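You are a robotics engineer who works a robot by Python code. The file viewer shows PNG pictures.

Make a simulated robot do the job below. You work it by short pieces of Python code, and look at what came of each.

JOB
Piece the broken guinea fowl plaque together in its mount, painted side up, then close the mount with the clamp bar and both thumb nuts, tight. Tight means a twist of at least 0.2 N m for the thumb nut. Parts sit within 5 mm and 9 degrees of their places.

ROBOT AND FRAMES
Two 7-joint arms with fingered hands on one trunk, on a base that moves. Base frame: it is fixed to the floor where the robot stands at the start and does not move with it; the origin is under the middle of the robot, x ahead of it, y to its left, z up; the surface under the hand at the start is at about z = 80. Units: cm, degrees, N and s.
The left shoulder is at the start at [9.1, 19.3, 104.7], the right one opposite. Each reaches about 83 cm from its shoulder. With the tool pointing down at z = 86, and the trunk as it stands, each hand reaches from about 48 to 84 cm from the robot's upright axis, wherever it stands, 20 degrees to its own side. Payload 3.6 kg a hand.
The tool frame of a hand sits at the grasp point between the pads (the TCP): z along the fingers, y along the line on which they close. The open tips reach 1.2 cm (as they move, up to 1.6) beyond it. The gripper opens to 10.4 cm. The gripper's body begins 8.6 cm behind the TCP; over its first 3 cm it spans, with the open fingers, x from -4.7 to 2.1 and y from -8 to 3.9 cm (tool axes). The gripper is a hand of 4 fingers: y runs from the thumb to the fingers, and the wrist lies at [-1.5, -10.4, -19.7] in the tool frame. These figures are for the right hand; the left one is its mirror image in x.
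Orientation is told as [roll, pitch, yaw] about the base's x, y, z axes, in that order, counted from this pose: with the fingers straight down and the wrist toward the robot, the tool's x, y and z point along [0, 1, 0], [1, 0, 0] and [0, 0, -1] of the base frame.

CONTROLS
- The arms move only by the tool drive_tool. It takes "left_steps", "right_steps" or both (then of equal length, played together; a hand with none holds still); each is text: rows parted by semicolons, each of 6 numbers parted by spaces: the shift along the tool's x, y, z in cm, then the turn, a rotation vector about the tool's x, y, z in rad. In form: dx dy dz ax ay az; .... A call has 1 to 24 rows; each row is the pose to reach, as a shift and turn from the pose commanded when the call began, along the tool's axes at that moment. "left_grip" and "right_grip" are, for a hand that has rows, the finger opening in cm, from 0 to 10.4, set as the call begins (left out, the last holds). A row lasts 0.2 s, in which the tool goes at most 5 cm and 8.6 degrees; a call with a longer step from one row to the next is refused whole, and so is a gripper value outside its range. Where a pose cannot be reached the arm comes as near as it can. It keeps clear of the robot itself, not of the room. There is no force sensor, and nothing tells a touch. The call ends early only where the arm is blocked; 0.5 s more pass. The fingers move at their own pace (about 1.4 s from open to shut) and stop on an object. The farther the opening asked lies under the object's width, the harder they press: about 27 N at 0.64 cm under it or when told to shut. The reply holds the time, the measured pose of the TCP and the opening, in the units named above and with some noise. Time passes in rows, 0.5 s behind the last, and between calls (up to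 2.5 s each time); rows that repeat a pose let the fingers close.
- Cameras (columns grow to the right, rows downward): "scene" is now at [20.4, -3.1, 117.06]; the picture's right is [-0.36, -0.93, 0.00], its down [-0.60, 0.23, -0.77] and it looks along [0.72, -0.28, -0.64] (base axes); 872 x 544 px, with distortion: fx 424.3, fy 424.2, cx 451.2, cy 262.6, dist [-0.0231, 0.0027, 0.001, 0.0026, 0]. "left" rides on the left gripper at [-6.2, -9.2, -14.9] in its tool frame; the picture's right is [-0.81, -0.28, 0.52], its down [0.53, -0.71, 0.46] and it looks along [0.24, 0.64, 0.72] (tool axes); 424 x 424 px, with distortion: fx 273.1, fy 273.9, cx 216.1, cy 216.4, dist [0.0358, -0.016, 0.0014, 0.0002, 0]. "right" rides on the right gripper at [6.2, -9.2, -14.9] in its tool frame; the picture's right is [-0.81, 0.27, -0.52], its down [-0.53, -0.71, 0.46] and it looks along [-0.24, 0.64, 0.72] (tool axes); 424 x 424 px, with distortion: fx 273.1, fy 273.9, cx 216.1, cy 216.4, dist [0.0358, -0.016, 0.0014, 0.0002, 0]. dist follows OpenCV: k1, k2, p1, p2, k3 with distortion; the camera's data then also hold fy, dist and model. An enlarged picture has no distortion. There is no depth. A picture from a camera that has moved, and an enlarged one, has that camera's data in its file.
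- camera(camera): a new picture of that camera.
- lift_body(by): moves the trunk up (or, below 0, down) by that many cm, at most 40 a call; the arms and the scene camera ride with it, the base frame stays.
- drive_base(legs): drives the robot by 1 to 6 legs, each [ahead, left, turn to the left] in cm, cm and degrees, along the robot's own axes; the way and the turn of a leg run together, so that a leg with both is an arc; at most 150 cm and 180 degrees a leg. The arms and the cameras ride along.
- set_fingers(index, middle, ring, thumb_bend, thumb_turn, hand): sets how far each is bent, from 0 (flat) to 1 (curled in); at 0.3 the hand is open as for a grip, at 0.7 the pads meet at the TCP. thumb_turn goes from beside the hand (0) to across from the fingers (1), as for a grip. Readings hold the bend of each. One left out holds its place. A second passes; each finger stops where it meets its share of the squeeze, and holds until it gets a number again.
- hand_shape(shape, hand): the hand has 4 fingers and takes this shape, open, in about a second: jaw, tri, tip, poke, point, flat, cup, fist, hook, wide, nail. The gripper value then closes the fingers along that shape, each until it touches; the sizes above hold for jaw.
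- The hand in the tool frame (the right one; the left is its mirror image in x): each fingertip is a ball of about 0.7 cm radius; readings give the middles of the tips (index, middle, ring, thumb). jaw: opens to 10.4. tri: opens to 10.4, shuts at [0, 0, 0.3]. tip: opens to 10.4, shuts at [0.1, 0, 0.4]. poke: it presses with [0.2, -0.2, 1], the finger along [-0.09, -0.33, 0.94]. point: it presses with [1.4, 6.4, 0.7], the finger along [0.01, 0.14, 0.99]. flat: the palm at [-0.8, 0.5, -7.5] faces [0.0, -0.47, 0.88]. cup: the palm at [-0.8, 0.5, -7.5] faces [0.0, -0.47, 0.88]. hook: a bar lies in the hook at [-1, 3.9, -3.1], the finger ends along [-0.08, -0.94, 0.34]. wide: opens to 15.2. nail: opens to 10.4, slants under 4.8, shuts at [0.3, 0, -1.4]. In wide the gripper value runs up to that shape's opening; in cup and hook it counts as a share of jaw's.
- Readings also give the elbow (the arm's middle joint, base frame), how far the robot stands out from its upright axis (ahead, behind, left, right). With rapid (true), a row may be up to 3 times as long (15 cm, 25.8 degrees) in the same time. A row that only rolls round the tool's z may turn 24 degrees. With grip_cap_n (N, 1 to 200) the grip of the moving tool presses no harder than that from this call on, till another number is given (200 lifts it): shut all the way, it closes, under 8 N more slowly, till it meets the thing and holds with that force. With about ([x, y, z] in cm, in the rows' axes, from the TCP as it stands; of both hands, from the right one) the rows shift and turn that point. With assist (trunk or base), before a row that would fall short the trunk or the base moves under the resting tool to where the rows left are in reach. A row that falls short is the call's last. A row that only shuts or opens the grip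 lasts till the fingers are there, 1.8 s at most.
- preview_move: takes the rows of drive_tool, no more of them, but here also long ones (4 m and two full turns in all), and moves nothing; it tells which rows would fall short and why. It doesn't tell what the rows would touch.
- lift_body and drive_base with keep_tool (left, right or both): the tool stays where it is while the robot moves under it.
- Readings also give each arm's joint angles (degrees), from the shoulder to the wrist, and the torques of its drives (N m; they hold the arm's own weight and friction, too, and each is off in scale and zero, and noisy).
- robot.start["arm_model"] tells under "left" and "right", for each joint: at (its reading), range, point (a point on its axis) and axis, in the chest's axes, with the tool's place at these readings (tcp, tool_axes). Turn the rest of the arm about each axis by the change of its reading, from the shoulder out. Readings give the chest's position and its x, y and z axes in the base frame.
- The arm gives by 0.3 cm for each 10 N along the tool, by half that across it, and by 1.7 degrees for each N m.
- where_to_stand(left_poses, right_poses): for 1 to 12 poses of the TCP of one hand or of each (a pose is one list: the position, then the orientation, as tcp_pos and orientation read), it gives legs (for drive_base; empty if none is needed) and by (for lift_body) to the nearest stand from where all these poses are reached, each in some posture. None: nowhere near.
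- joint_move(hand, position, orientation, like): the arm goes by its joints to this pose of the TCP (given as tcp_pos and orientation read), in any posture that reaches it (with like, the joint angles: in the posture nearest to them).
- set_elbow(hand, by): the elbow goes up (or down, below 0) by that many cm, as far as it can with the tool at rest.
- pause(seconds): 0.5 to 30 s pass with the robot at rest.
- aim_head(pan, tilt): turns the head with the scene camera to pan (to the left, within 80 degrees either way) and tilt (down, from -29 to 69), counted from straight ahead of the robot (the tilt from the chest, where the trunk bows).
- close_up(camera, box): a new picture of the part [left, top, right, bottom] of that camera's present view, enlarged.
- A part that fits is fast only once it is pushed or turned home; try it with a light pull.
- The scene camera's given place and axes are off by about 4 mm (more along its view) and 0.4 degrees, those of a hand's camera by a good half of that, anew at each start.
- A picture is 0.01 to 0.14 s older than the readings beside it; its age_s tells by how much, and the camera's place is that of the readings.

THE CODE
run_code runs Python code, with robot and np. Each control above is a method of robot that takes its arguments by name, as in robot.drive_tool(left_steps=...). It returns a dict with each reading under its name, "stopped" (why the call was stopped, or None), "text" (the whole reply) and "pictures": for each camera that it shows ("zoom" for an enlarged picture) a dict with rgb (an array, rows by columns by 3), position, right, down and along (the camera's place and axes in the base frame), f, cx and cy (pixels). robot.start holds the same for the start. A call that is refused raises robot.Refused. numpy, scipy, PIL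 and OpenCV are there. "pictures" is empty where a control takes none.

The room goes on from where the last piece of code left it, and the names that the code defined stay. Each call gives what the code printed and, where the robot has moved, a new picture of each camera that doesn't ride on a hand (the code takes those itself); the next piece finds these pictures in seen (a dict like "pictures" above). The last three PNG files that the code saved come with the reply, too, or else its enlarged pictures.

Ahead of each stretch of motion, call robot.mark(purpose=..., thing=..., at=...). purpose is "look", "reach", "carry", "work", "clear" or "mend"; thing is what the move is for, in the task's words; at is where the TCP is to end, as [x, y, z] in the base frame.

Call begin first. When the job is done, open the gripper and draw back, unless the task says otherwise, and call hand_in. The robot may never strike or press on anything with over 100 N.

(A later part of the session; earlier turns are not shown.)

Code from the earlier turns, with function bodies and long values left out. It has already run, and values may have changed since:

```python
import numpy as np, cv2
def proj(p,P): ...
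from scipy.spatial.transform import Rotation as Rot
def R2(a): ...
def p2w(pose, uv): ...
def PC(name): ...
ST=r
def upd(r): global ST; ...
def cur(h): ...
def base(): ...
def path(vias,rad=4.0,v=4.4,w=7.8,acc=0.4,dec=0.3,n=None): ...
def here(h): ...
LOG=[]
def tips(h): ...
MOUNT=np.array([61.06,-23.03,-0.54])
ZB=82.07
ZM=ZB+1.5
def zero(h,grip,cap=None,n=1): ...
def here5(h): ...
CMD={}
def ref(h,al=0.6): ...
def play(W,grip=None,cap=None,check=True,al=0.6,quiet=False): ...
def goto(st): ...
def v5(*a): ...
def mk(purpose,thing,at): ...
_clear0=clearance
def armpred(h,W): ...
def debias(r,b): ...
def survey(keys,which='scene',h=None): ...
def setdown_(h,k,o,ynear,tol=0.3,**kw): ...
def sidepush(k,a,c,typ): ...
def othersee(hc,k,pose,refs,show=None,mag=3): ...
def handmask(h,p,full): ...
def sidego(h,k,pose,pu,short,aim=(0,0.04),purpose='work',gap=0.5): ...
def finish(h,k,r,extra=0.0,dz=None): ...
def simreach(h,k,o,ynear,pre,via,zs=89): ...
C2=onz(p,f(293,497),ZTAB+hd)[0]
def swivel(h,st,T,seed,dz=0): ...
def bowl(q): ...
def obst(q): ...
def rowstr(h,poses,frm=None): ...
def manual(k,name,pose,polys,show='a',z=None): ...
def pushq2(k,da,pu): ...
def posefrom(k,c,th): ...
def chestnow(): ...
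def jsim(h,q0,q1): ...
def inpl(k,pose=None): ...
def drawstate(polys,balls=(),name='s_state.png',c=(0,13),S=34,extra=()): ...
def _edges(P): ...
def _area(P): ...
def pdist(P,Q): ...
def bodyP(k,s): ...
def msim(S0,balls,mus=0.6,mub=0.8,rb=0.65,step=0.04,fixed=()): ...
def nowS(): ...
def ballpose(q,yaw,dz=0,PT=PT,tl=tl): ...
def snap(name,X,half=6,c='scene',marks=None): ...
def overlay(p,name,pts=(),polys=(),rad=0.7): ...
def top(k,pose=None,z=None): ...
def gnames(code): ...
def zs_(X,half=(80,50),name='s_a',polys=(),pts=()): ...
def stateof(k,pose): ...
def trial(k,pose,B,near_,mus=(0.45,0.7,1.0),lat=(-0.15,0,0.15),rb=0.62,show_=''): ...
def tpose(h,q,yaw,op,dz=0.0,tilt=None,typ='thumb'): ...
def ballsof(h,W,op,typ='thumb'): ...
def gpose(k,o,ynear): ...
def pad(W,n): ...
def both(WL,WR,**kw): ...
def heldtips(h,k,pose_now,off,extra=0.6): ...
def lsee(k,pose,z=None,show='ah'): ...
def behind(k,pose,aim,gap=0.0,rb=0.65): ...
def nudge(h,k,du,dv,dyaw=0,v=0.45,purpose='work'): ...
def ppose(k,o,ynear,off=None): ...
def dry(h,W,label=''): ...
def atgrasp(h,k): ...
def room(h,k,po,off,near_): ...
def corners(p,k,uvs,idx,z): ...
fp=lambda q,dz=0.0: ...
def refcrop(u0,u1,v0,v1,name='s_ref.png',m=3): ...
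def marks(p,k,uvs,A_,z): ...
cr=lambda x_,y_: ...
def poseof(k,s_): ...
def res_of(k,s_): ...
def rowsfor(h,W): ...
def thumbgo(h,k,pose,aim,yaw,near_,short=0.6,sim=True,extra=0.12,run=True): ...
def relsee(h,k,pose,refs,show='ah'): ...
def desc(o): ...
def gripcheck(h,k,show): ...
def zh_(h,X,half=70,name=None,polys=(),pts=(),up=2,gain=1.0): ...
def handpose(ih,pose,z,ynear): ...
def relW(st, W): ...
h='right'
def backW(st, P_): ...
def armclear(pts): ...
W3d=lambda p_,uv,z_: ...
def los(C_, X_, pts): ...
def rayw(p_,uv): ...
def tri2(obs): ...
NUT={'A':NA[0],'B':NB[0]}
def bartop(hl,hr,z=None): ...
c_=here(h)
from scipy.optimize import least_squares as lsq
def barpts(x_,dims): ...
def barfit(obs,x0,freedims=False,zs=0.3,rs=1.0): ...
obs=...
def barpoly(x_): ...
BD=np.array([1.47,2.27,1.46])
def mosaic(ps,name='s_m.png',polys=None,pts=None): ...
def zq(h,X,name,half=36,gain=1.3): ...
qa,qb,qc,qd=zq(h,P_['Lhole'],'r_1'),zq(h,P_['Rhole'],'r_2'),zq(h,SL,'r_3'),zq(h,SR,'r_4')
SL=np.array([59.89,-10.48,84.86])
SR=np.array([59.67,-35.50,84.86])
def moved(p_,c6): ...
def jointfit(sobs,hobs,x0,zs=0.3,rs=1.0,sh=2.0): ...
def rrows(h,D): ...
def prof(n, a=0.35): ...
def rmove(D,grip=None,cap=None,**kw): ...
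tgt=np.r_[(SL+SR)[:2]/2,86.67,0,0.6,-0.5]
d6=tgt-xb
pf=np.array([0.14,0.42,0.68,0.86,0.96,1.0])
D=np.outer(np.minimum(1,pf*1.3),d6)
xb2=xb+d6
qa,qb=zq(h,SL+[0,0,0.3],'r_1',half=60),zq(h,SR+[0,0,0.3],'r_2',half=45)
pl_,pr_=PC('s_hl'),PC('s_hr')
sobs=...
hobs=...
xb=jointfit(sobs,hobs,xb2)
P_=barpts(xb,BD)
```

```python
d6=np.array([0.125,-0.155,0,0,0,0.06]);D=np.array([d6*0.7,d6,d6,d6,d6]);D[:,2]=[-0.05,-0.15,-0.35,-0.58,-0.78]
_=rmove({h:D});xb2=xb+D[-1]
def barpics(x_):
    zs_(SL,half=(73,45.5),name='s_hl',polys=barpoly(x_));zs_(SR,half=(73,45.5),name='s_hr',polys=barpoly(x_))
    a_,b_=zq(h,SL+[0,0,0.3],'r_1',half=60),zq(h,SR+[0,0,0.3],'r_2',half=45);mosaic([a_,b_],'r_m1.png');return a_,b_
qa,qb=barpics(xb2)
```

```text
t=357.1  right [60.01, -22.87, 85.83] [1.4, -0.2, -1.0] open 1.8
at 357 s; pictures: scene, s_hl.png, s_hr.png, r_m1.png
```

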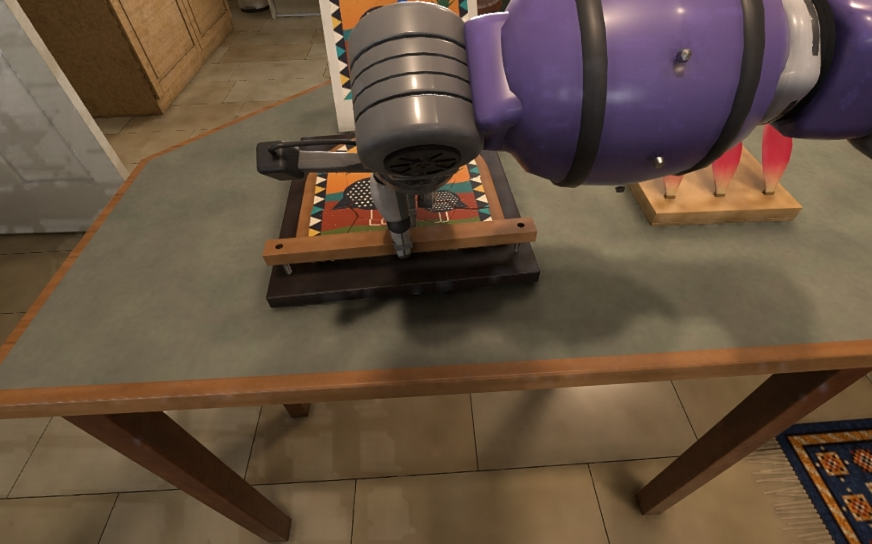

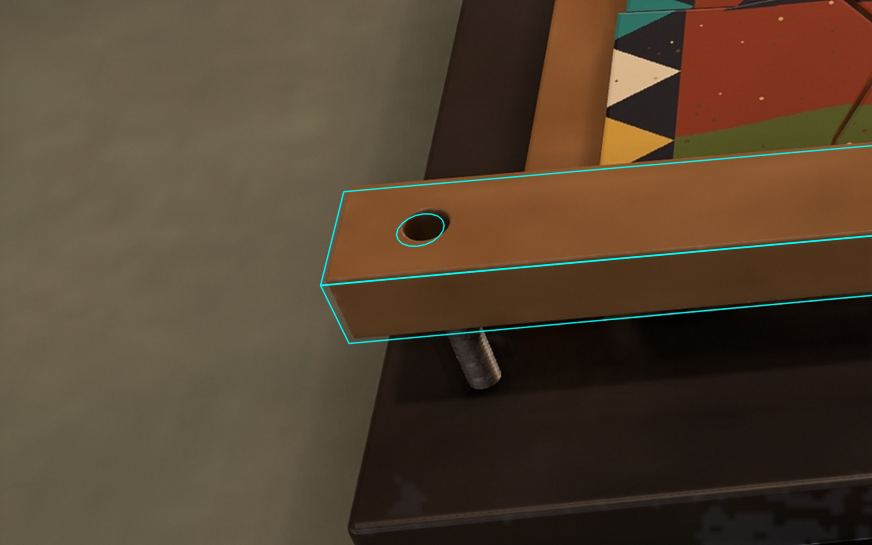

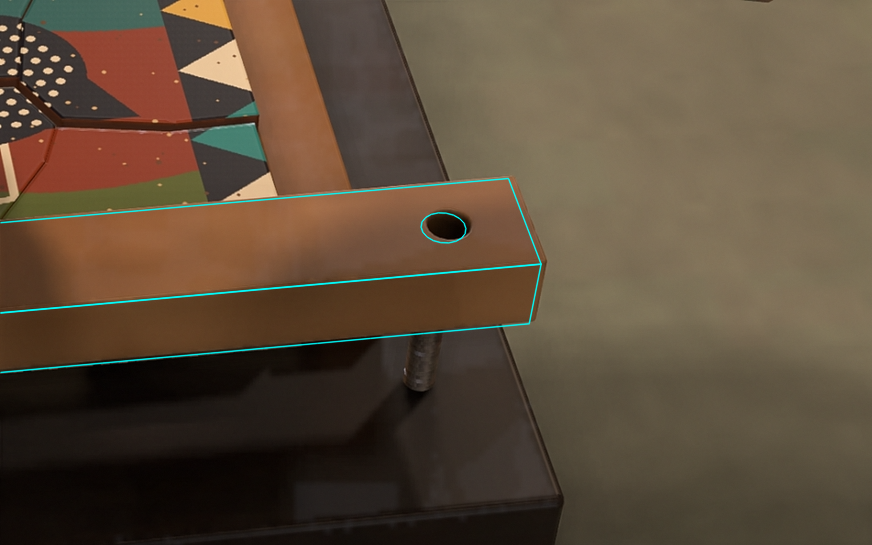

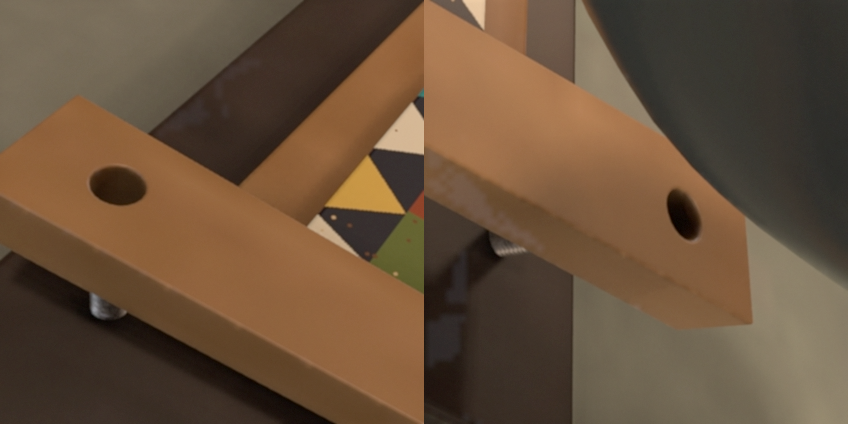

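```python
D=np.zeros((4,6));D[:,1]=[0.03,0.05,0.05,0.05];D[:,0]=-0.02;D[:,2]=[-0.25,-0.62,-0.93,-1.08]
_=rmove({h:D});xb3=xb2+D[-1]+[0.03,-0.07,0.03,0,0,0]
qa,qb=barpics(xb3);print((tips(h)[:,2]-0.7-ZM).round(2))
```

```text
t=358.4  right [59.93, -22.96, 84.93] [1.4, -0.2, -1.0] open 1.8
[0.24 0.38 7.2  0.32]
at 358 s; pictures: scene, s_hl.png, s_hr.png, r_m1.png
```

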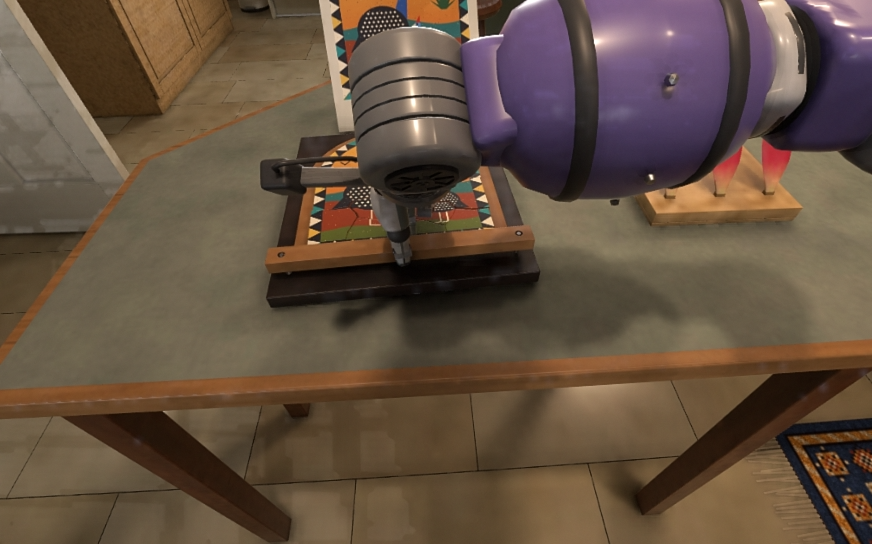

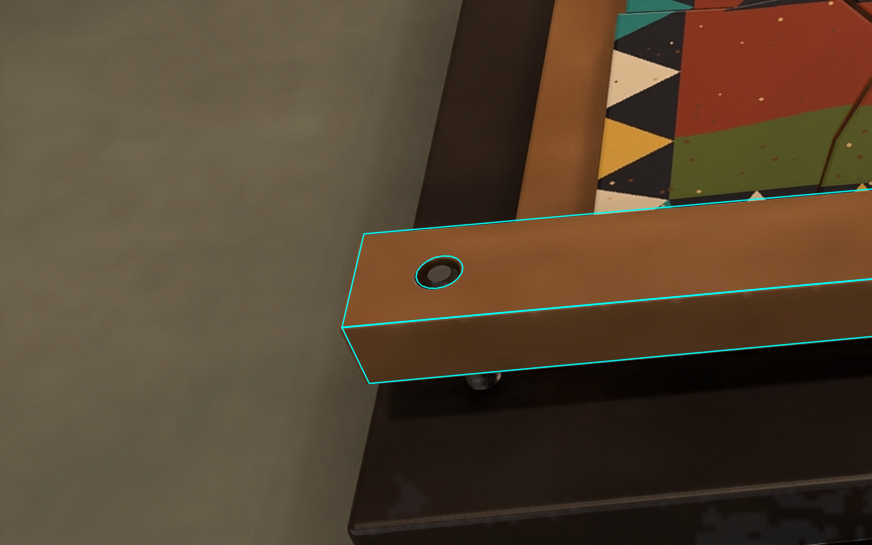

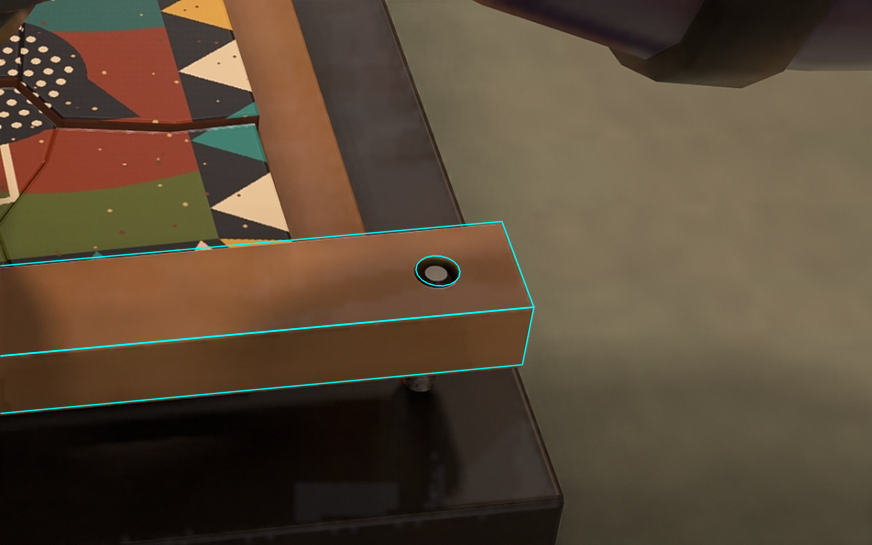

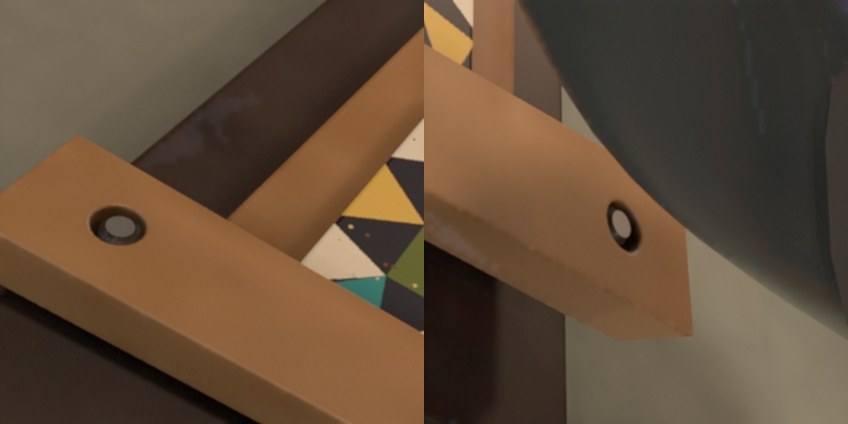

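```python
_=zero(h,4.2,cap=200)
xb4=np.r_[xb3[:2],ZB+1.46,0,0,xb3[5]]
qa,qb=barpics(xb4)
```

```text
t=360.0 right grip 4.2 -> 4.19 [59.87, -22.92, 84.82]
at 360 s; pictures: scene, s_hl.png, s_hr.png, r_m1.png
```

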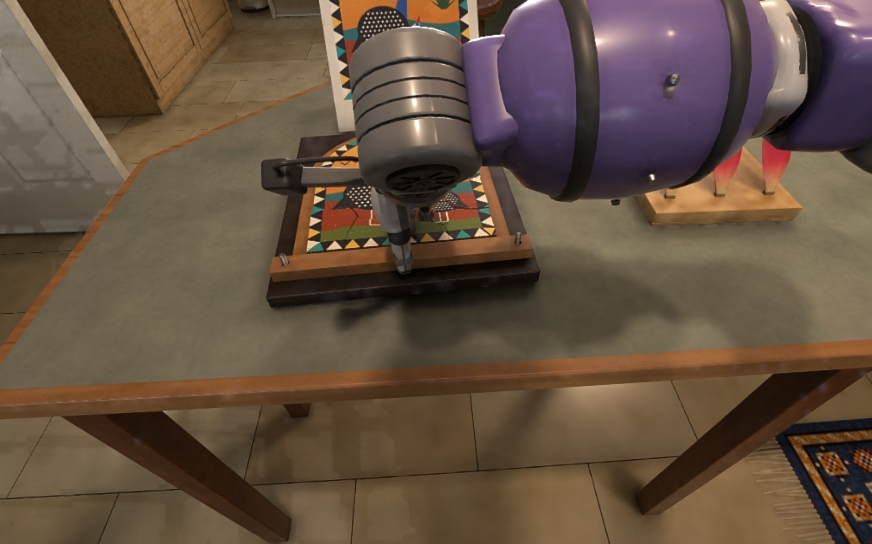

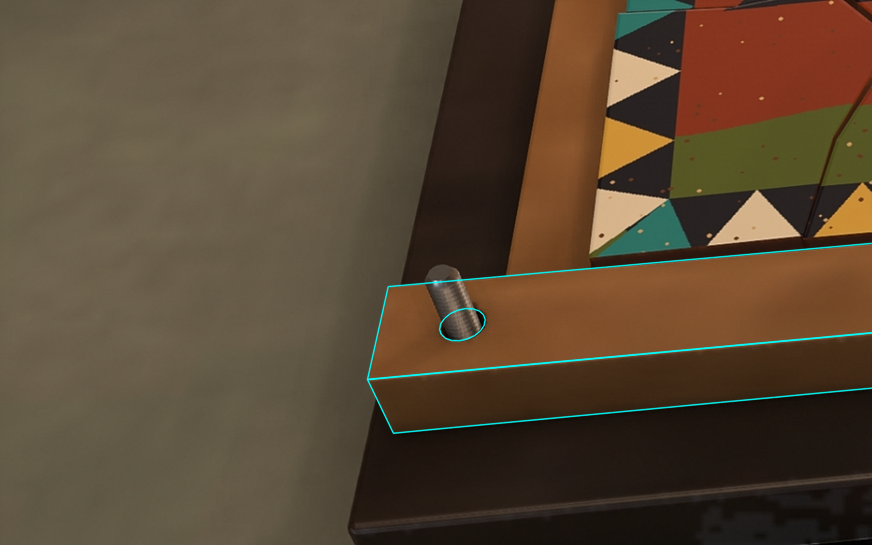

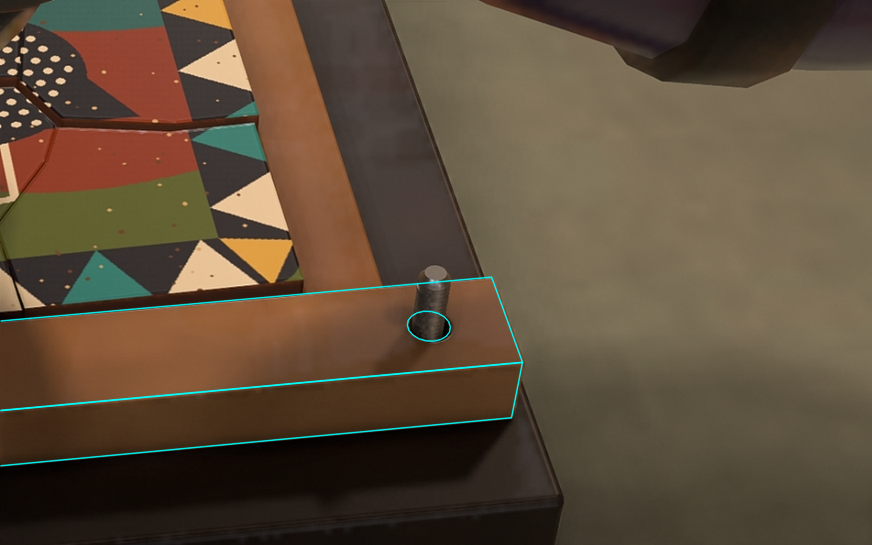

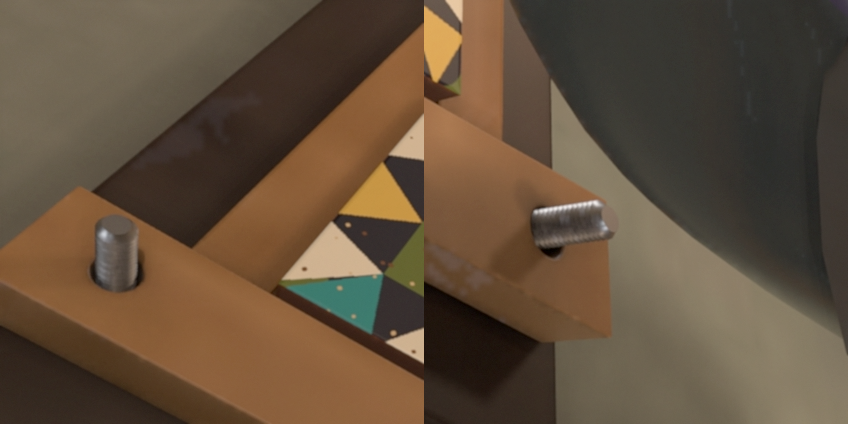

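```python
st7=np.array([14.4,-56,-41.]);b_=base()
def fromrel(r5,st=None):
    st=base() if st is None else st;return v5(st[:2]+R2(st[2])@np.array(r5[:2],float),r5[2],r5[3]+st[2],0)
wr=here5('right');wl=ref('left');ER=fromrel([48,-24,100,6]);EL=fromrel([54,9,100,-29])
WR=path([wr,wr+v5(0,0,6),ER],rad=3,v=4.4);WL=path([wl,EL],n=len(WR))
_=dry('right',WR);_=dry('left',WL)
GA=v5(NUT['A'][:2],82.42,-70,0);GBn=v5(NUT['B'][:2],82.42,-35,0)
for hh,W0_,G_ in (('left',WL,GA),('right',WR,GBn)):
    e0=fromrel([54,9,100,-29] if hh=='left' else [48,-24,100,6],st7);Wn=path([e0,G_+v5(0,0,7),G_],rad=3)
    Q_,Er,pts_=armpred(hh,np.vstack([W0_,relW(st7,Wn)]));print(hh,np.degrees(Q_[-1]).round(),Er.max().round(2),armclear(backW(st7,pts_[len(W0_):])),_clear0(hh,Wn,False))
mk('clear','clamp bar',ER);_=both(WL,WR,grip={'left':4.2,'right':4.4},cap=200)
survey('OKMJPGNHDCEFIBALQ')
zs_(np.r_[p2w(MOUNT,np.array([0,7.])),ZM],half=(160,100))
```

```text
rows 10 max err 0.0 at 6 max joint step 7.0 end [140.0, 71.0, -77.0, 124.0, 82.0, -85.0, 48.0] {}
 rows 10 max err 0.0 at 1 max joint step 7.0 end [133.0, 44.0, -73.0, 109.0, 81.0, -79.0, 37.0] {}
left [116.  28. -84.  97.  58. -65.  45.] 0.0 {'fore-petals': (2.8, 6), 'upper-petals': (2.6, 6)} {'flower2': (np.float64(-1.1), 6)}
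right [122.  29. -92. 113.  49. -81.  82.] 0.0 {} {'flower2': (np.float64(2.0), 4)}
t=362.6 left rows 10 at [ 61.22 -13.73 100.14 -29.1   -0.2 ] err [-0.12 -0.    0.14  0.1  -0.2 ] open 4.21
t=362.6 right rows 10 at [ 55.34 -46.81  99.81   6.3    0.1 ] err [ 0.11 -0.1  -0.19  0.5   0.1 ] open 4.35
O [-0.13  0.14  0.51] (0.97,1.00); K [0.01 0.19 0.52] (0.97,1.00); M [-0.17  0.08  0.08] (0.98,1.00); J [-0.26  0.03 -0.3 ] (0.95,1.00); P [-0.15  0.    1.65] (0.99,1.00); G [0.11 0.2  0.72] (0.98,1.00); N [0.07 0.26 0.97] (0.98,1.00); H [0.09 0.17 0.83] (0.99,1.00); D [0.1  0.28 1.53] (0.99,1.00); C [-0.1   0.07  1.3 ] (0.98,1.00); E [0.07 0.04 0.56] (0.99,1.00); F [0.05 0.3  1.08] (0.99,1.00); I [0.04 0.05 1.11] (0.99,1.00); B [-0.1   0.11  1.27] (0.99,1.00); A [-0.1   0.07 -0.01] (1.00,1.00); L [0.01 0.12 1.19] (0.99,1.00); Q [ 0.08  0.05 -0.59] (0.99,1.00);
at 363 s; pictures: scene, s_a.png
```

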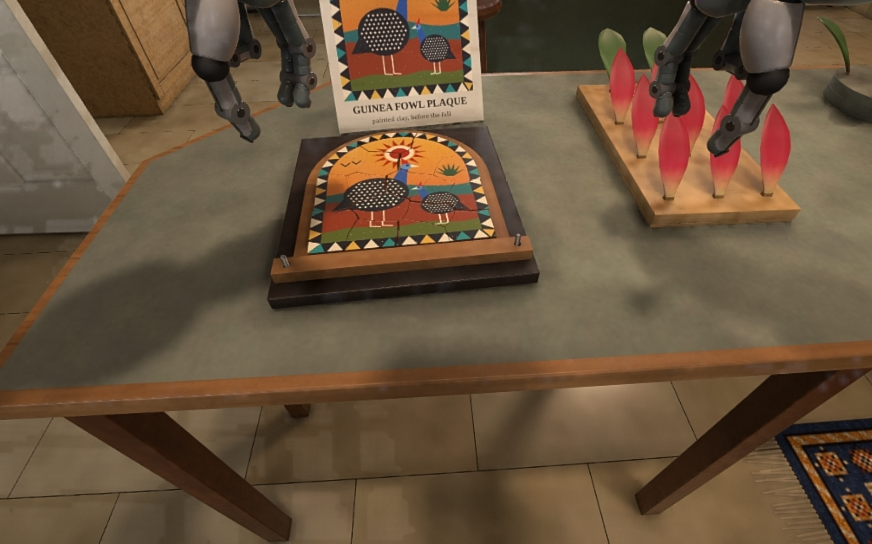

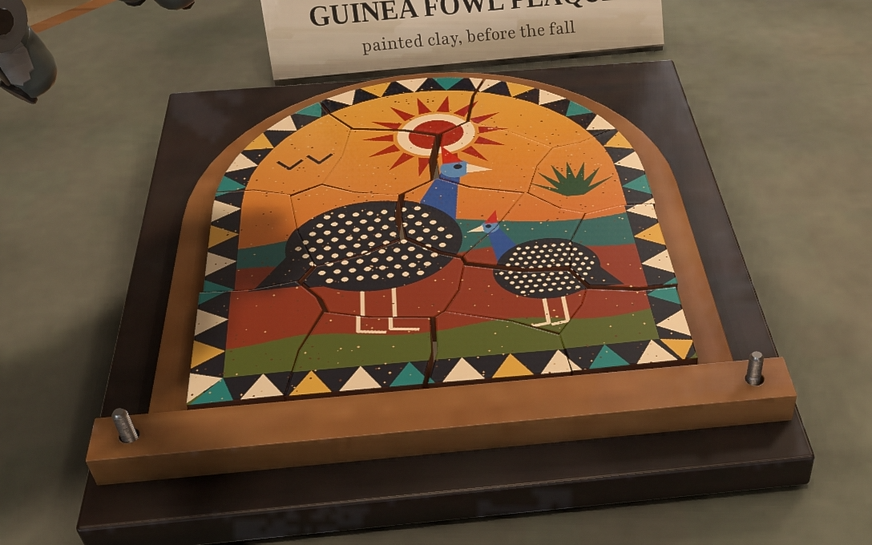

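```python
mk('reach','thumb nut',GA);goto(st7);print(here5('left'),here5('right'))
a_=np.radians(np.arange(0,360,30));ring=lambda c,r_,z_:np.c_[c[0]+r_*np.cos(a_),c[1]+r_*np.sin(a_),np.full(12,z_)]
p=zs_([56.3,-93.3,82],half=(73,45.5),name='s_n3',polys=[ring(NUT[j],1.345,82.5) for j in 'AB'])
p=zs_([57.5,-105,92],half=(170,106),name='s_f',polys=[ring(C2,7.8,99.5),ring(C2,8.8,83.5),ring(C2,5,95)])
```

```text
base [14.4, -55.67, -40.2] t 365.9 chest [19.98, -60.46, 106.83]
[ 61.65 -84.11 100.17 -69.3   -0.2 ] [  35.57 -105.65   99.71  -34.1     0.2 ]
at 366 s; pictures: scene, s_n3.png, s_f.png
```

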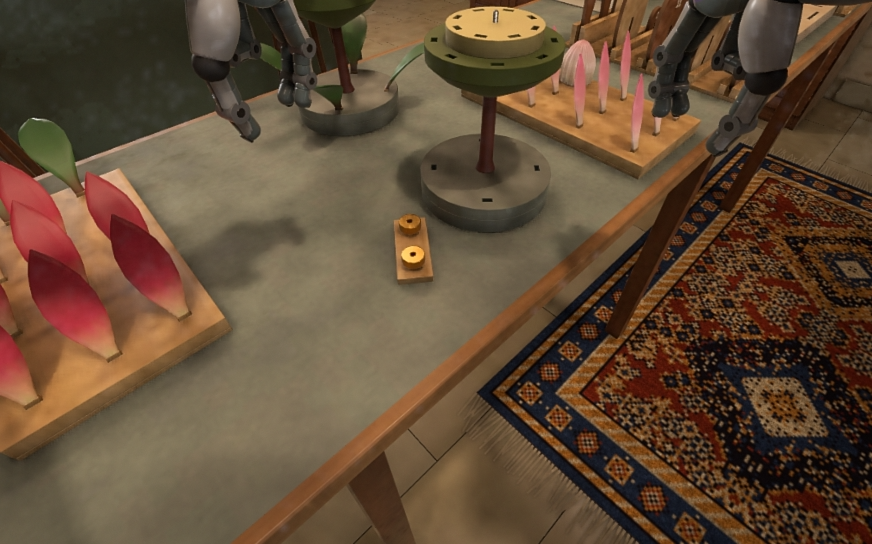

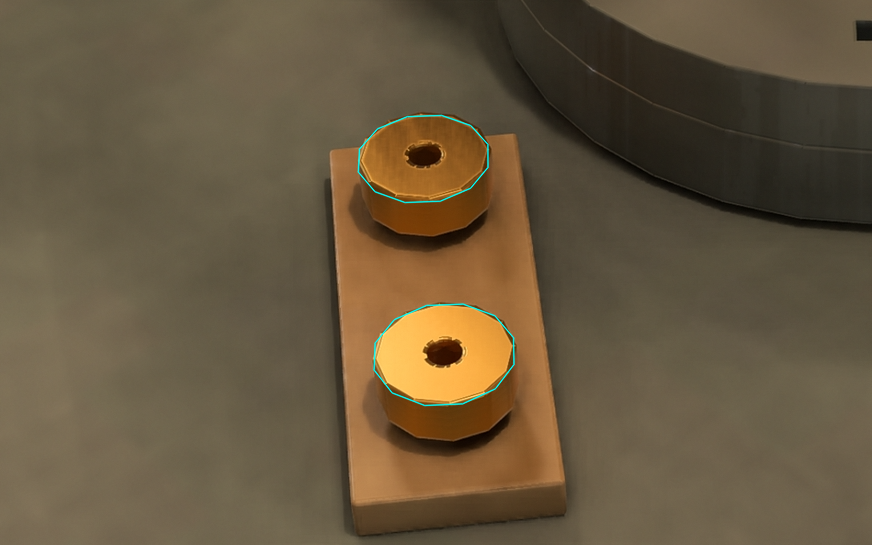

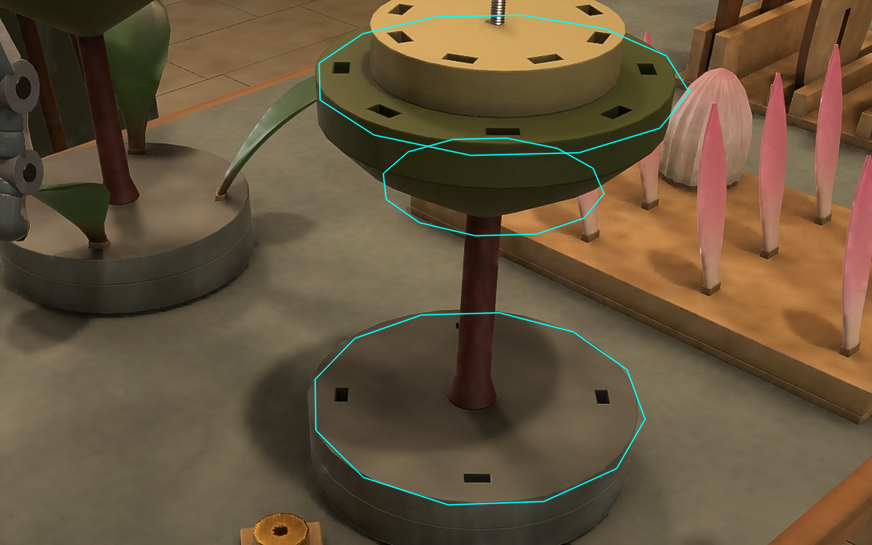

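```python
h='left';GA=v5(NUT['A'][:2],82.42,-70,0);w=ref(h)
W=path([w,v5(59.8,-88.5,89,-70,0),GA+v5(0,0,3.5),GA],rad=2,dec=0.2);print(W.round(1).tolist());print(armclear(armpred(h,W)[2]))
mk('reach','thumb nut',GA);play({h:W})
T=tips(h);print((np.linalg.norm(T[[0,1,3],:2]-GA[:2],axis=1)).round(2),(T[[0,1,3],2]-82.05).round(2),ST['left_joint angles'])
p=zs_([56.3,-93.3,82],half=(73,45.5),name='s_n4',pts=T,polys=[ring(NUT[j],1.345,82.5) for j in 'AB'])
p2=zh_(h,NUT['A'],half=60,polys=[ring(NUT[j],1.345,82.5) for j in 'AB'],pts=T)
```

```text
[[61.4, -84.7, 98.6, -69.4, -0.2], [60.9, -86.0, 95.4, -69.6, -0.1], [60.2, -87.5, 91.5, -69.8, -0.0], [59.5, -90.2, 88.3, -70.0, -0.0], [58.9, -93.1, 86.7, -70.0, 0.0], [58.6, -94.9, 85.0, -70.0, 0.0], [58.5, -95.1, 83.3, -70.0, 0.0], [58.5, -95.1, 82.4, -70.0, 0.0]]
{'fore-petals': (3.4, 7), 'upper-petals': (3.5, 7)}
t=367.9 left rows 8 at [ 58.28 -95.16  82.51 -69.8   -0.5 ] err [-0.23 -0.05  0.09  0.2  -0.5 ] open 4.14
[2.7  2.86 3.01] [0.16 0.09 0.04] [118.4, 27.3, -88.4, 96.8, 57.7, -61.7, 47.2]
at 368 s; pictures: scene, s_n4.png, l_z.png
```

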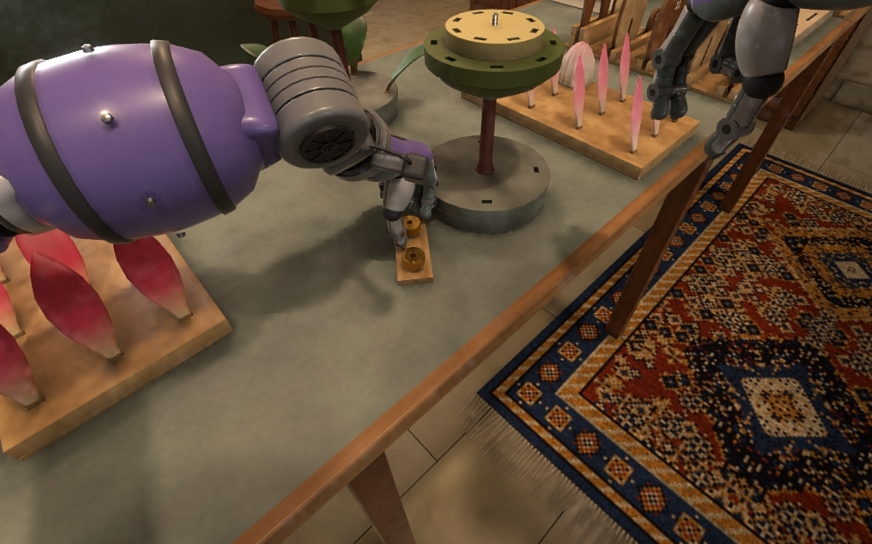

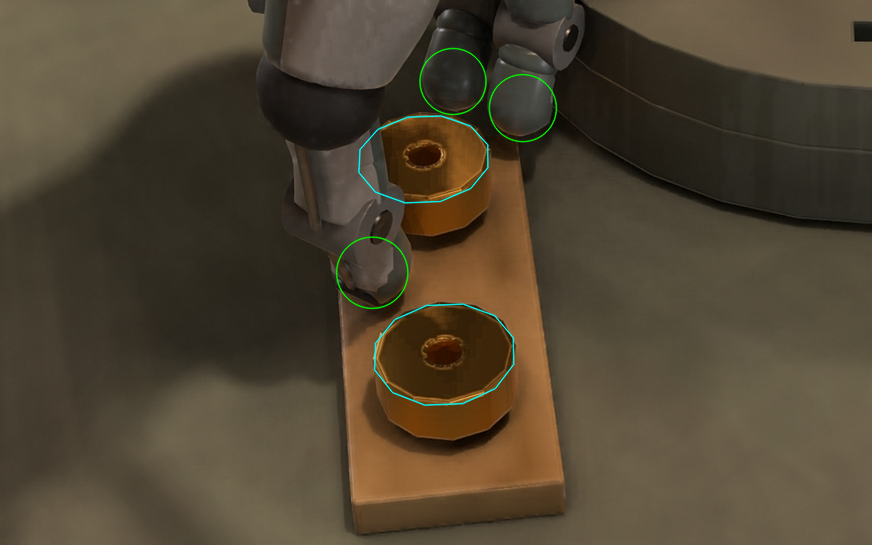

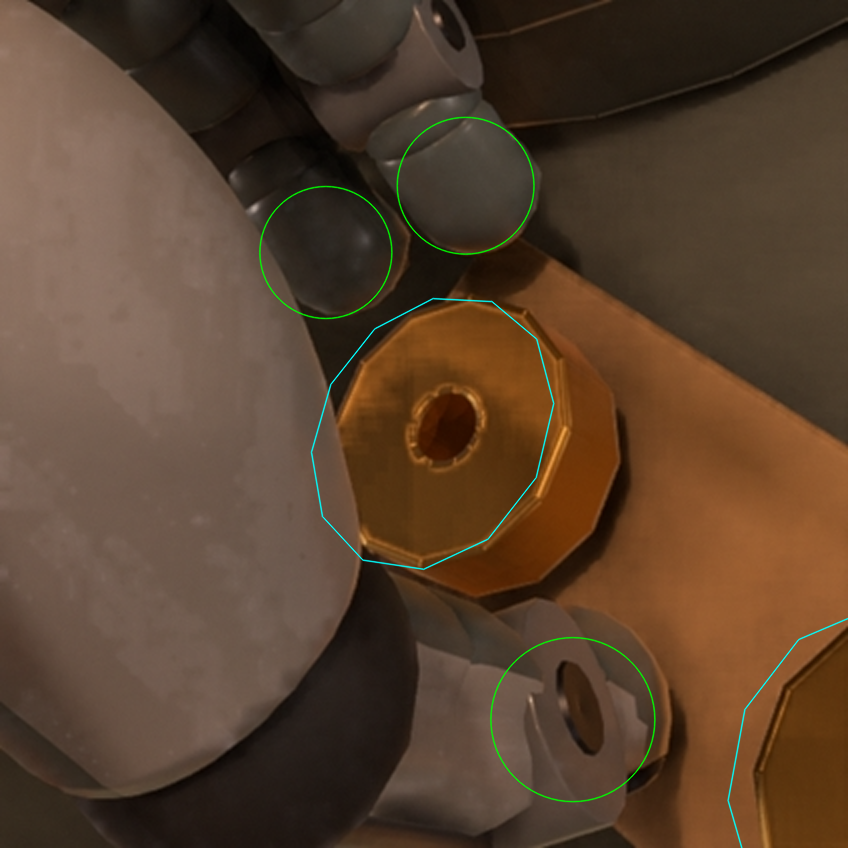

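```python
_=zero(h,0,cap=10);T=tips(h);print(ST['left_fingertips'])
p=zs_([56.3,-93.3,82],half=(73,45.5),name='s_n4',pts=T)
p2=zh_(h,NUT['A'],half=60,pts=T)
```

```text
t=369.8 left grip 0 -> 1.68 [58.4, -95.36, 82.37]
[[-0.9, 1.13, 0.38], [0.74, 1.53, 0.35], [2.55, -0.69, -6.12], [0.01, -2.0, 0.25]]
at 370 s; pictures: scene, s_n4.png, l_z.png
```

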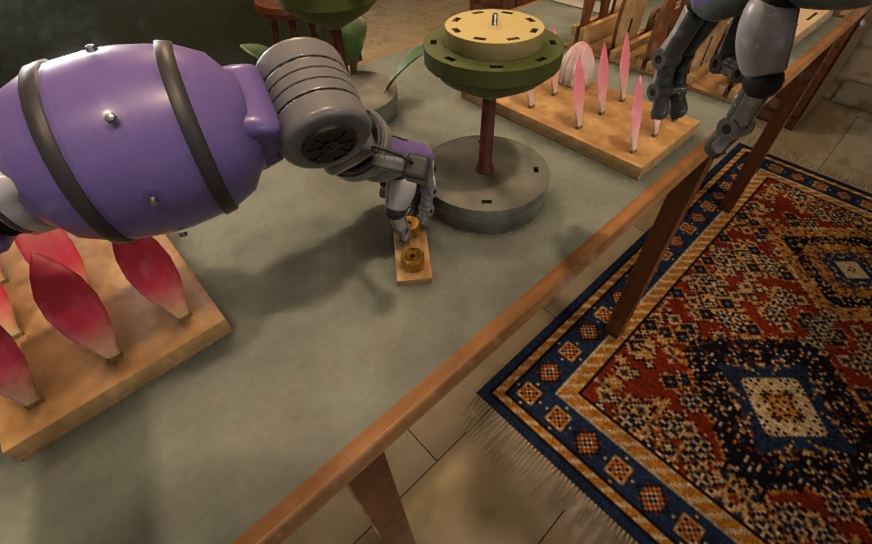

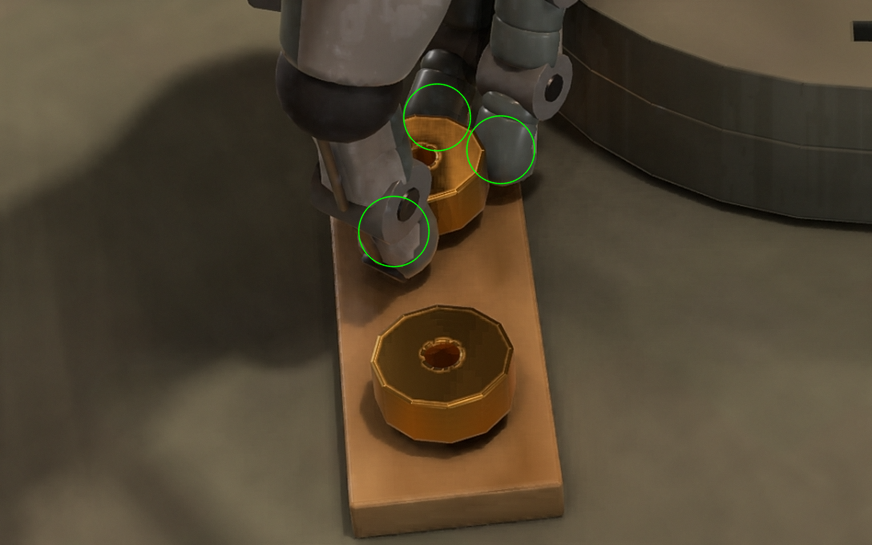

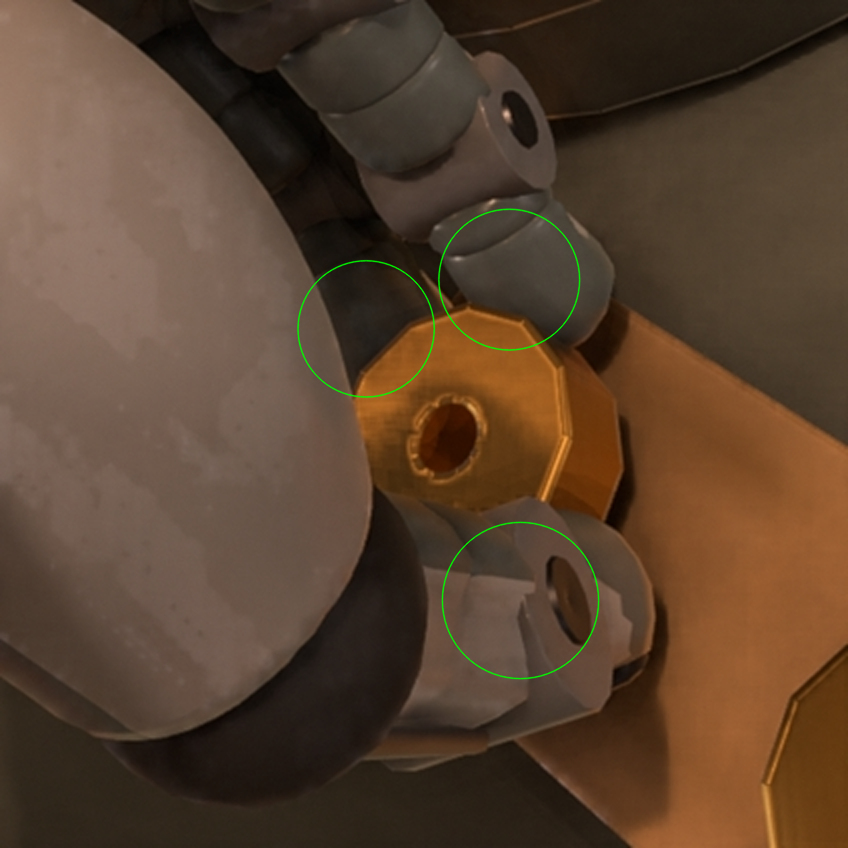

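```python
mk('carry','thumb nut',[SL[0],SL[1],86.4])
w=CMD[h].copy();play({h:np.array([w+v5(0,0,z_) for z_ in (0.4,1.1,2.2,3.6,4.5)])},al=0,check=False)
T=tips(h);print(ST['left_fingertips'])
p=zs_([56.8,-93.8,84],half=(73,45.5),name='s_n4')
p2=zh_(h,here(h)[:3],half=60)
```

```text
t=371.3 left rows 5 at [ 58.33 -95.21  86.78 -69.8   -0.1 ] err [-0.18 -0.1  -0.14  0.2  -0.1 ] open 1.6
[[-0.9, 1.13, 0.38], [0.74, 1.53, 0.35], [2.48, -0.47, -6.5], [-0.12, -1.81, 0.25]]
at 371 s; pictures: scene, s_n4.png, l_z.png
```

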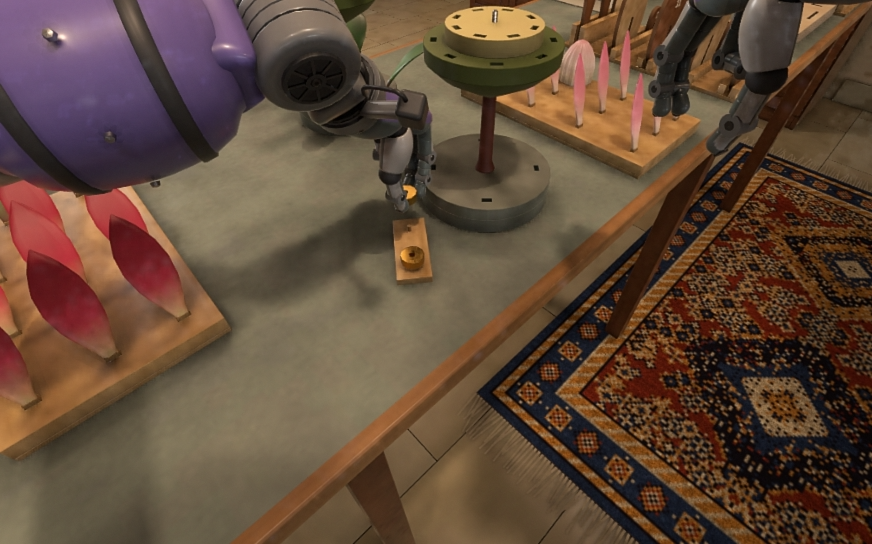

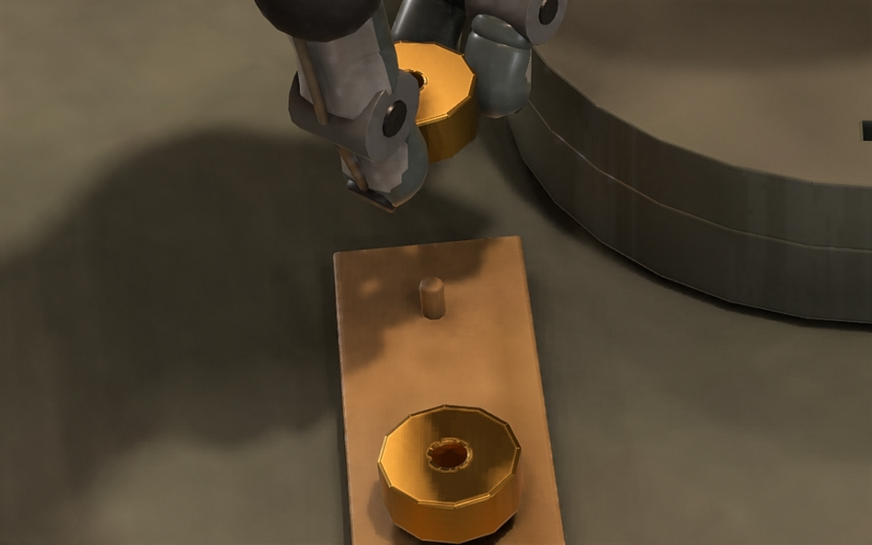

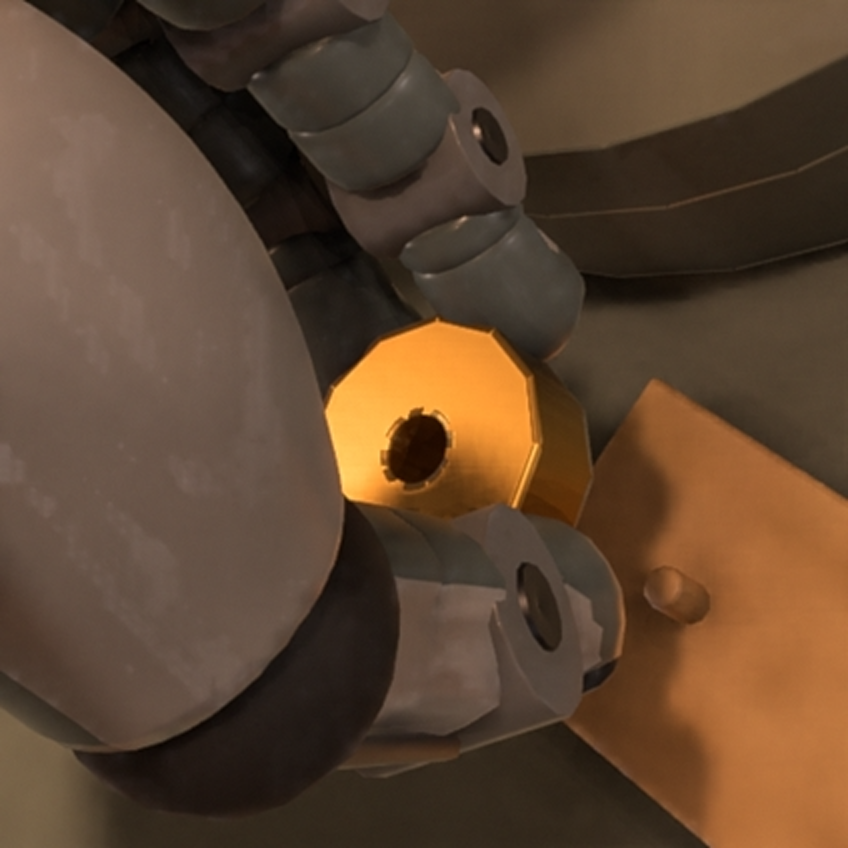

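```python
p=PC('s_n4');NUT['B']=W3d(p,(449.5,454.5),82.55);print(NUT['B'])
GBn=v5(NUT['B'][:2],82.42,-35,0);wl=ref('left');wr=ref('right');EL=fromrel([52.5,20,98,20])
WL=path([wl,v5(59.5,-88,89.5,-62,0),v5(62,-81,98,-45,0),EL],rad=3,v=4.0)
WR=path([wr,v5(44,-97,95,-35,0),GBn+v5(0,0,4.5),GBn],rad=3,dec=0.2,v=3.6);n_=max(len(WL),len(WR)+2);WR=np.vstack([[wr]*0+[WR[0]*0.0+wr],WR]) if False else path([wr,v5(44,-97,95,-35,0),GBn+v5(0,0,4.5),GBn],rad=3,dec=0.2,n=n_)
print(len(WL),len(WR));_=dry('left',WL);_=dry('right',WR)
WLp,WRp=pad(WL,n_),pad(WR,n_);print('tcp gap',np.linalg.norm(WLp[:,:3]-WRp[:,:3],axis=1).round().tolist())
mk('reach','thumb nut',GBn);_=both(WL,WR)
h='right';T=tips(h);print((np.linalg.norm(T[[0,1,3],:2]-GBn[:2],axis=1)).round(2),(T[[0,1,3],2]-82.05).round(2),(cur(h)[1].T@(NUT['B']-cur(h)[0])).round(2),ST['left_opening'])
p=zs_(NUT['B'],half=(73,45.5),name='s_n4',pts=T,polys=[ring(NUT['B'],1.345,82.5)])
p2=zh_(h,NUT['B'],half=60,polys=[ring(NUT['B'],1.345,82.5)],pts=T)
```

```text
[ 54.25627243 -91.47954165  82.55      ]
10 14
 rows 10 max err 0.0 at 9 max joint step 6.0 end [139.0, 54.0, -82.0, 120.0, 69.0, -98.0, 81.0] {'petals': (3.6, 9), 'flower2': (1.5, 0)}
 rows 14 max err 0.0 at 4 max joint step 5.0 end [122.0, 29.0, -93.0, 113.0, 49.0, -81.0, 83.0] {'flower2': (2.8, 7)}
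tcp gap [28.0, 27.0, 26.0, 25.0, 24.0, 25.0, 25.0, 26.0, 26.0, 25.0, 25.0, 26.0, 26.0, 27.0]
Traceback (most recent call last):
  File "code240", line 8, in <module>
    mk('reach','thumb nut',GBn);_=both(WL,WR)
                                  ~~~~^^^^^^^
  File "code138", line 9, in both
    return play({'left':WL,'right':WR},**kw)
RuntimeError: right: right hand would fall short: row 10, 11, 12, 13, 14 (row 10: the arm would meet the other arm; short by 1.0 cm and 0.0 degrees; the last pose is in reach with the trunk moved by 5.0 cm; with assist the robot looks for a place from which the rows are in reach)
right fingertips at the last pose, as now bent (base frame): [[57.2, -92.2, 82.1], [56.2, -93.6, 82.1], [52.3, -92.9, 88.0], [51.8, -89.6, 82.3]]
at 371 s; pictures: scene
```

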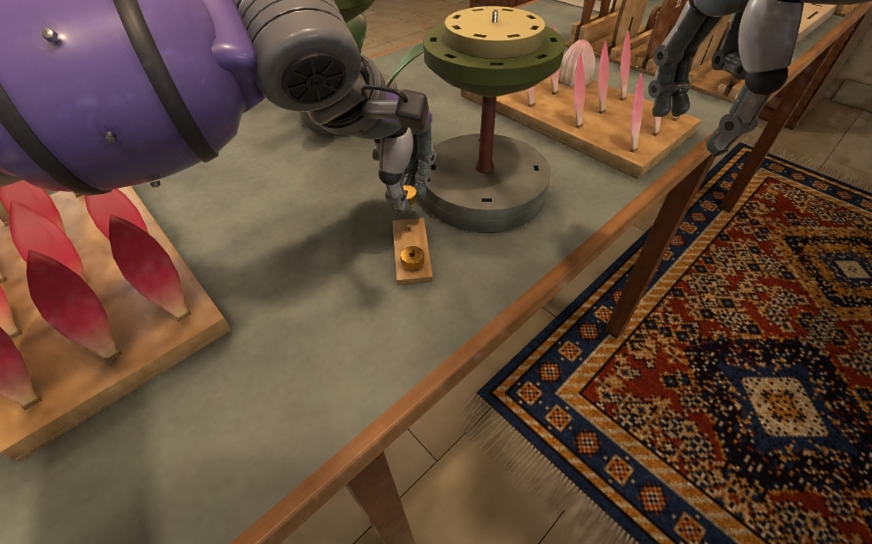

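```python
txt=robot.preview_move(left_steps=rowsfor('left',WLp),right_steps=rowsfor('right',WRp))['text'];print(txt[:330])
if not txt.startswith('every row'):
    mk('carry','thumb nut',EL);play({'left':WL});mk('reach','thumb nut',GBn);WR=path([ref('right'),v5(44,-97,95,-35,0),GBn+v5(0,0,4.5),GBn],rad=3,dec=0.2);play({'right':WR})
else:
    mk('reach','thumb nut',GBn);_=both(WL,WR,check=False)
h='right';T=tips(h);print((np.linalg.norm(T[[0,1,3],:2]-GBn[:2],axis=1)).round(2),(T[[0,1,3],2]-82.05).round(2),(cur(h)[1].T@(NUT['B']-cur(h)[0])).round(2),ST['left_opening'])
p=zs_(NUT['B'],half=(73,45.5),name='s_n4',pts=T,polys=[ring(NUT['B'],1.345,82.5)])
p2=zh_(h,NUT['B'],half=60,polys=[ring(NUT['B'],1.345,82.5)],pts=T)
```

```text
every row is in reach
left fingertips at the last pose, as now bent (base frame): [[68.0, -75.6, 97.5], [68.9, -74.2, 97.5], [67.7, -71.9, 104.4], [65.4, -73.9, 97.6]]
right fingertips at the last pose, as now bent (base frame): [[57.2, -92.3, 82.0], [56.1, -93.7, 82.0], [52.3, -93.0, 87.9], [51.8, -89.7, 82.1]]
t=375.1 left rows 14 at [ 67.44 -74.41  97.89 -20.4    0.1 ] err [ 0.03 -0.1  -0.11 -0.2   0.1 ] open 1.61
t=375.1 right rows 14 at [ 54.33 -91.19  82.57 -34.9    0.2 ] err [0.07 0.29 0.15 0.1  0.2 ] open 4.35
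[3.05 2.82 3.12] [0.14 0.09 0.19] [-0.28  0.11  0.02] 1.61
at 375 s; pictures: scene, s_n4.png, r_z.png
```

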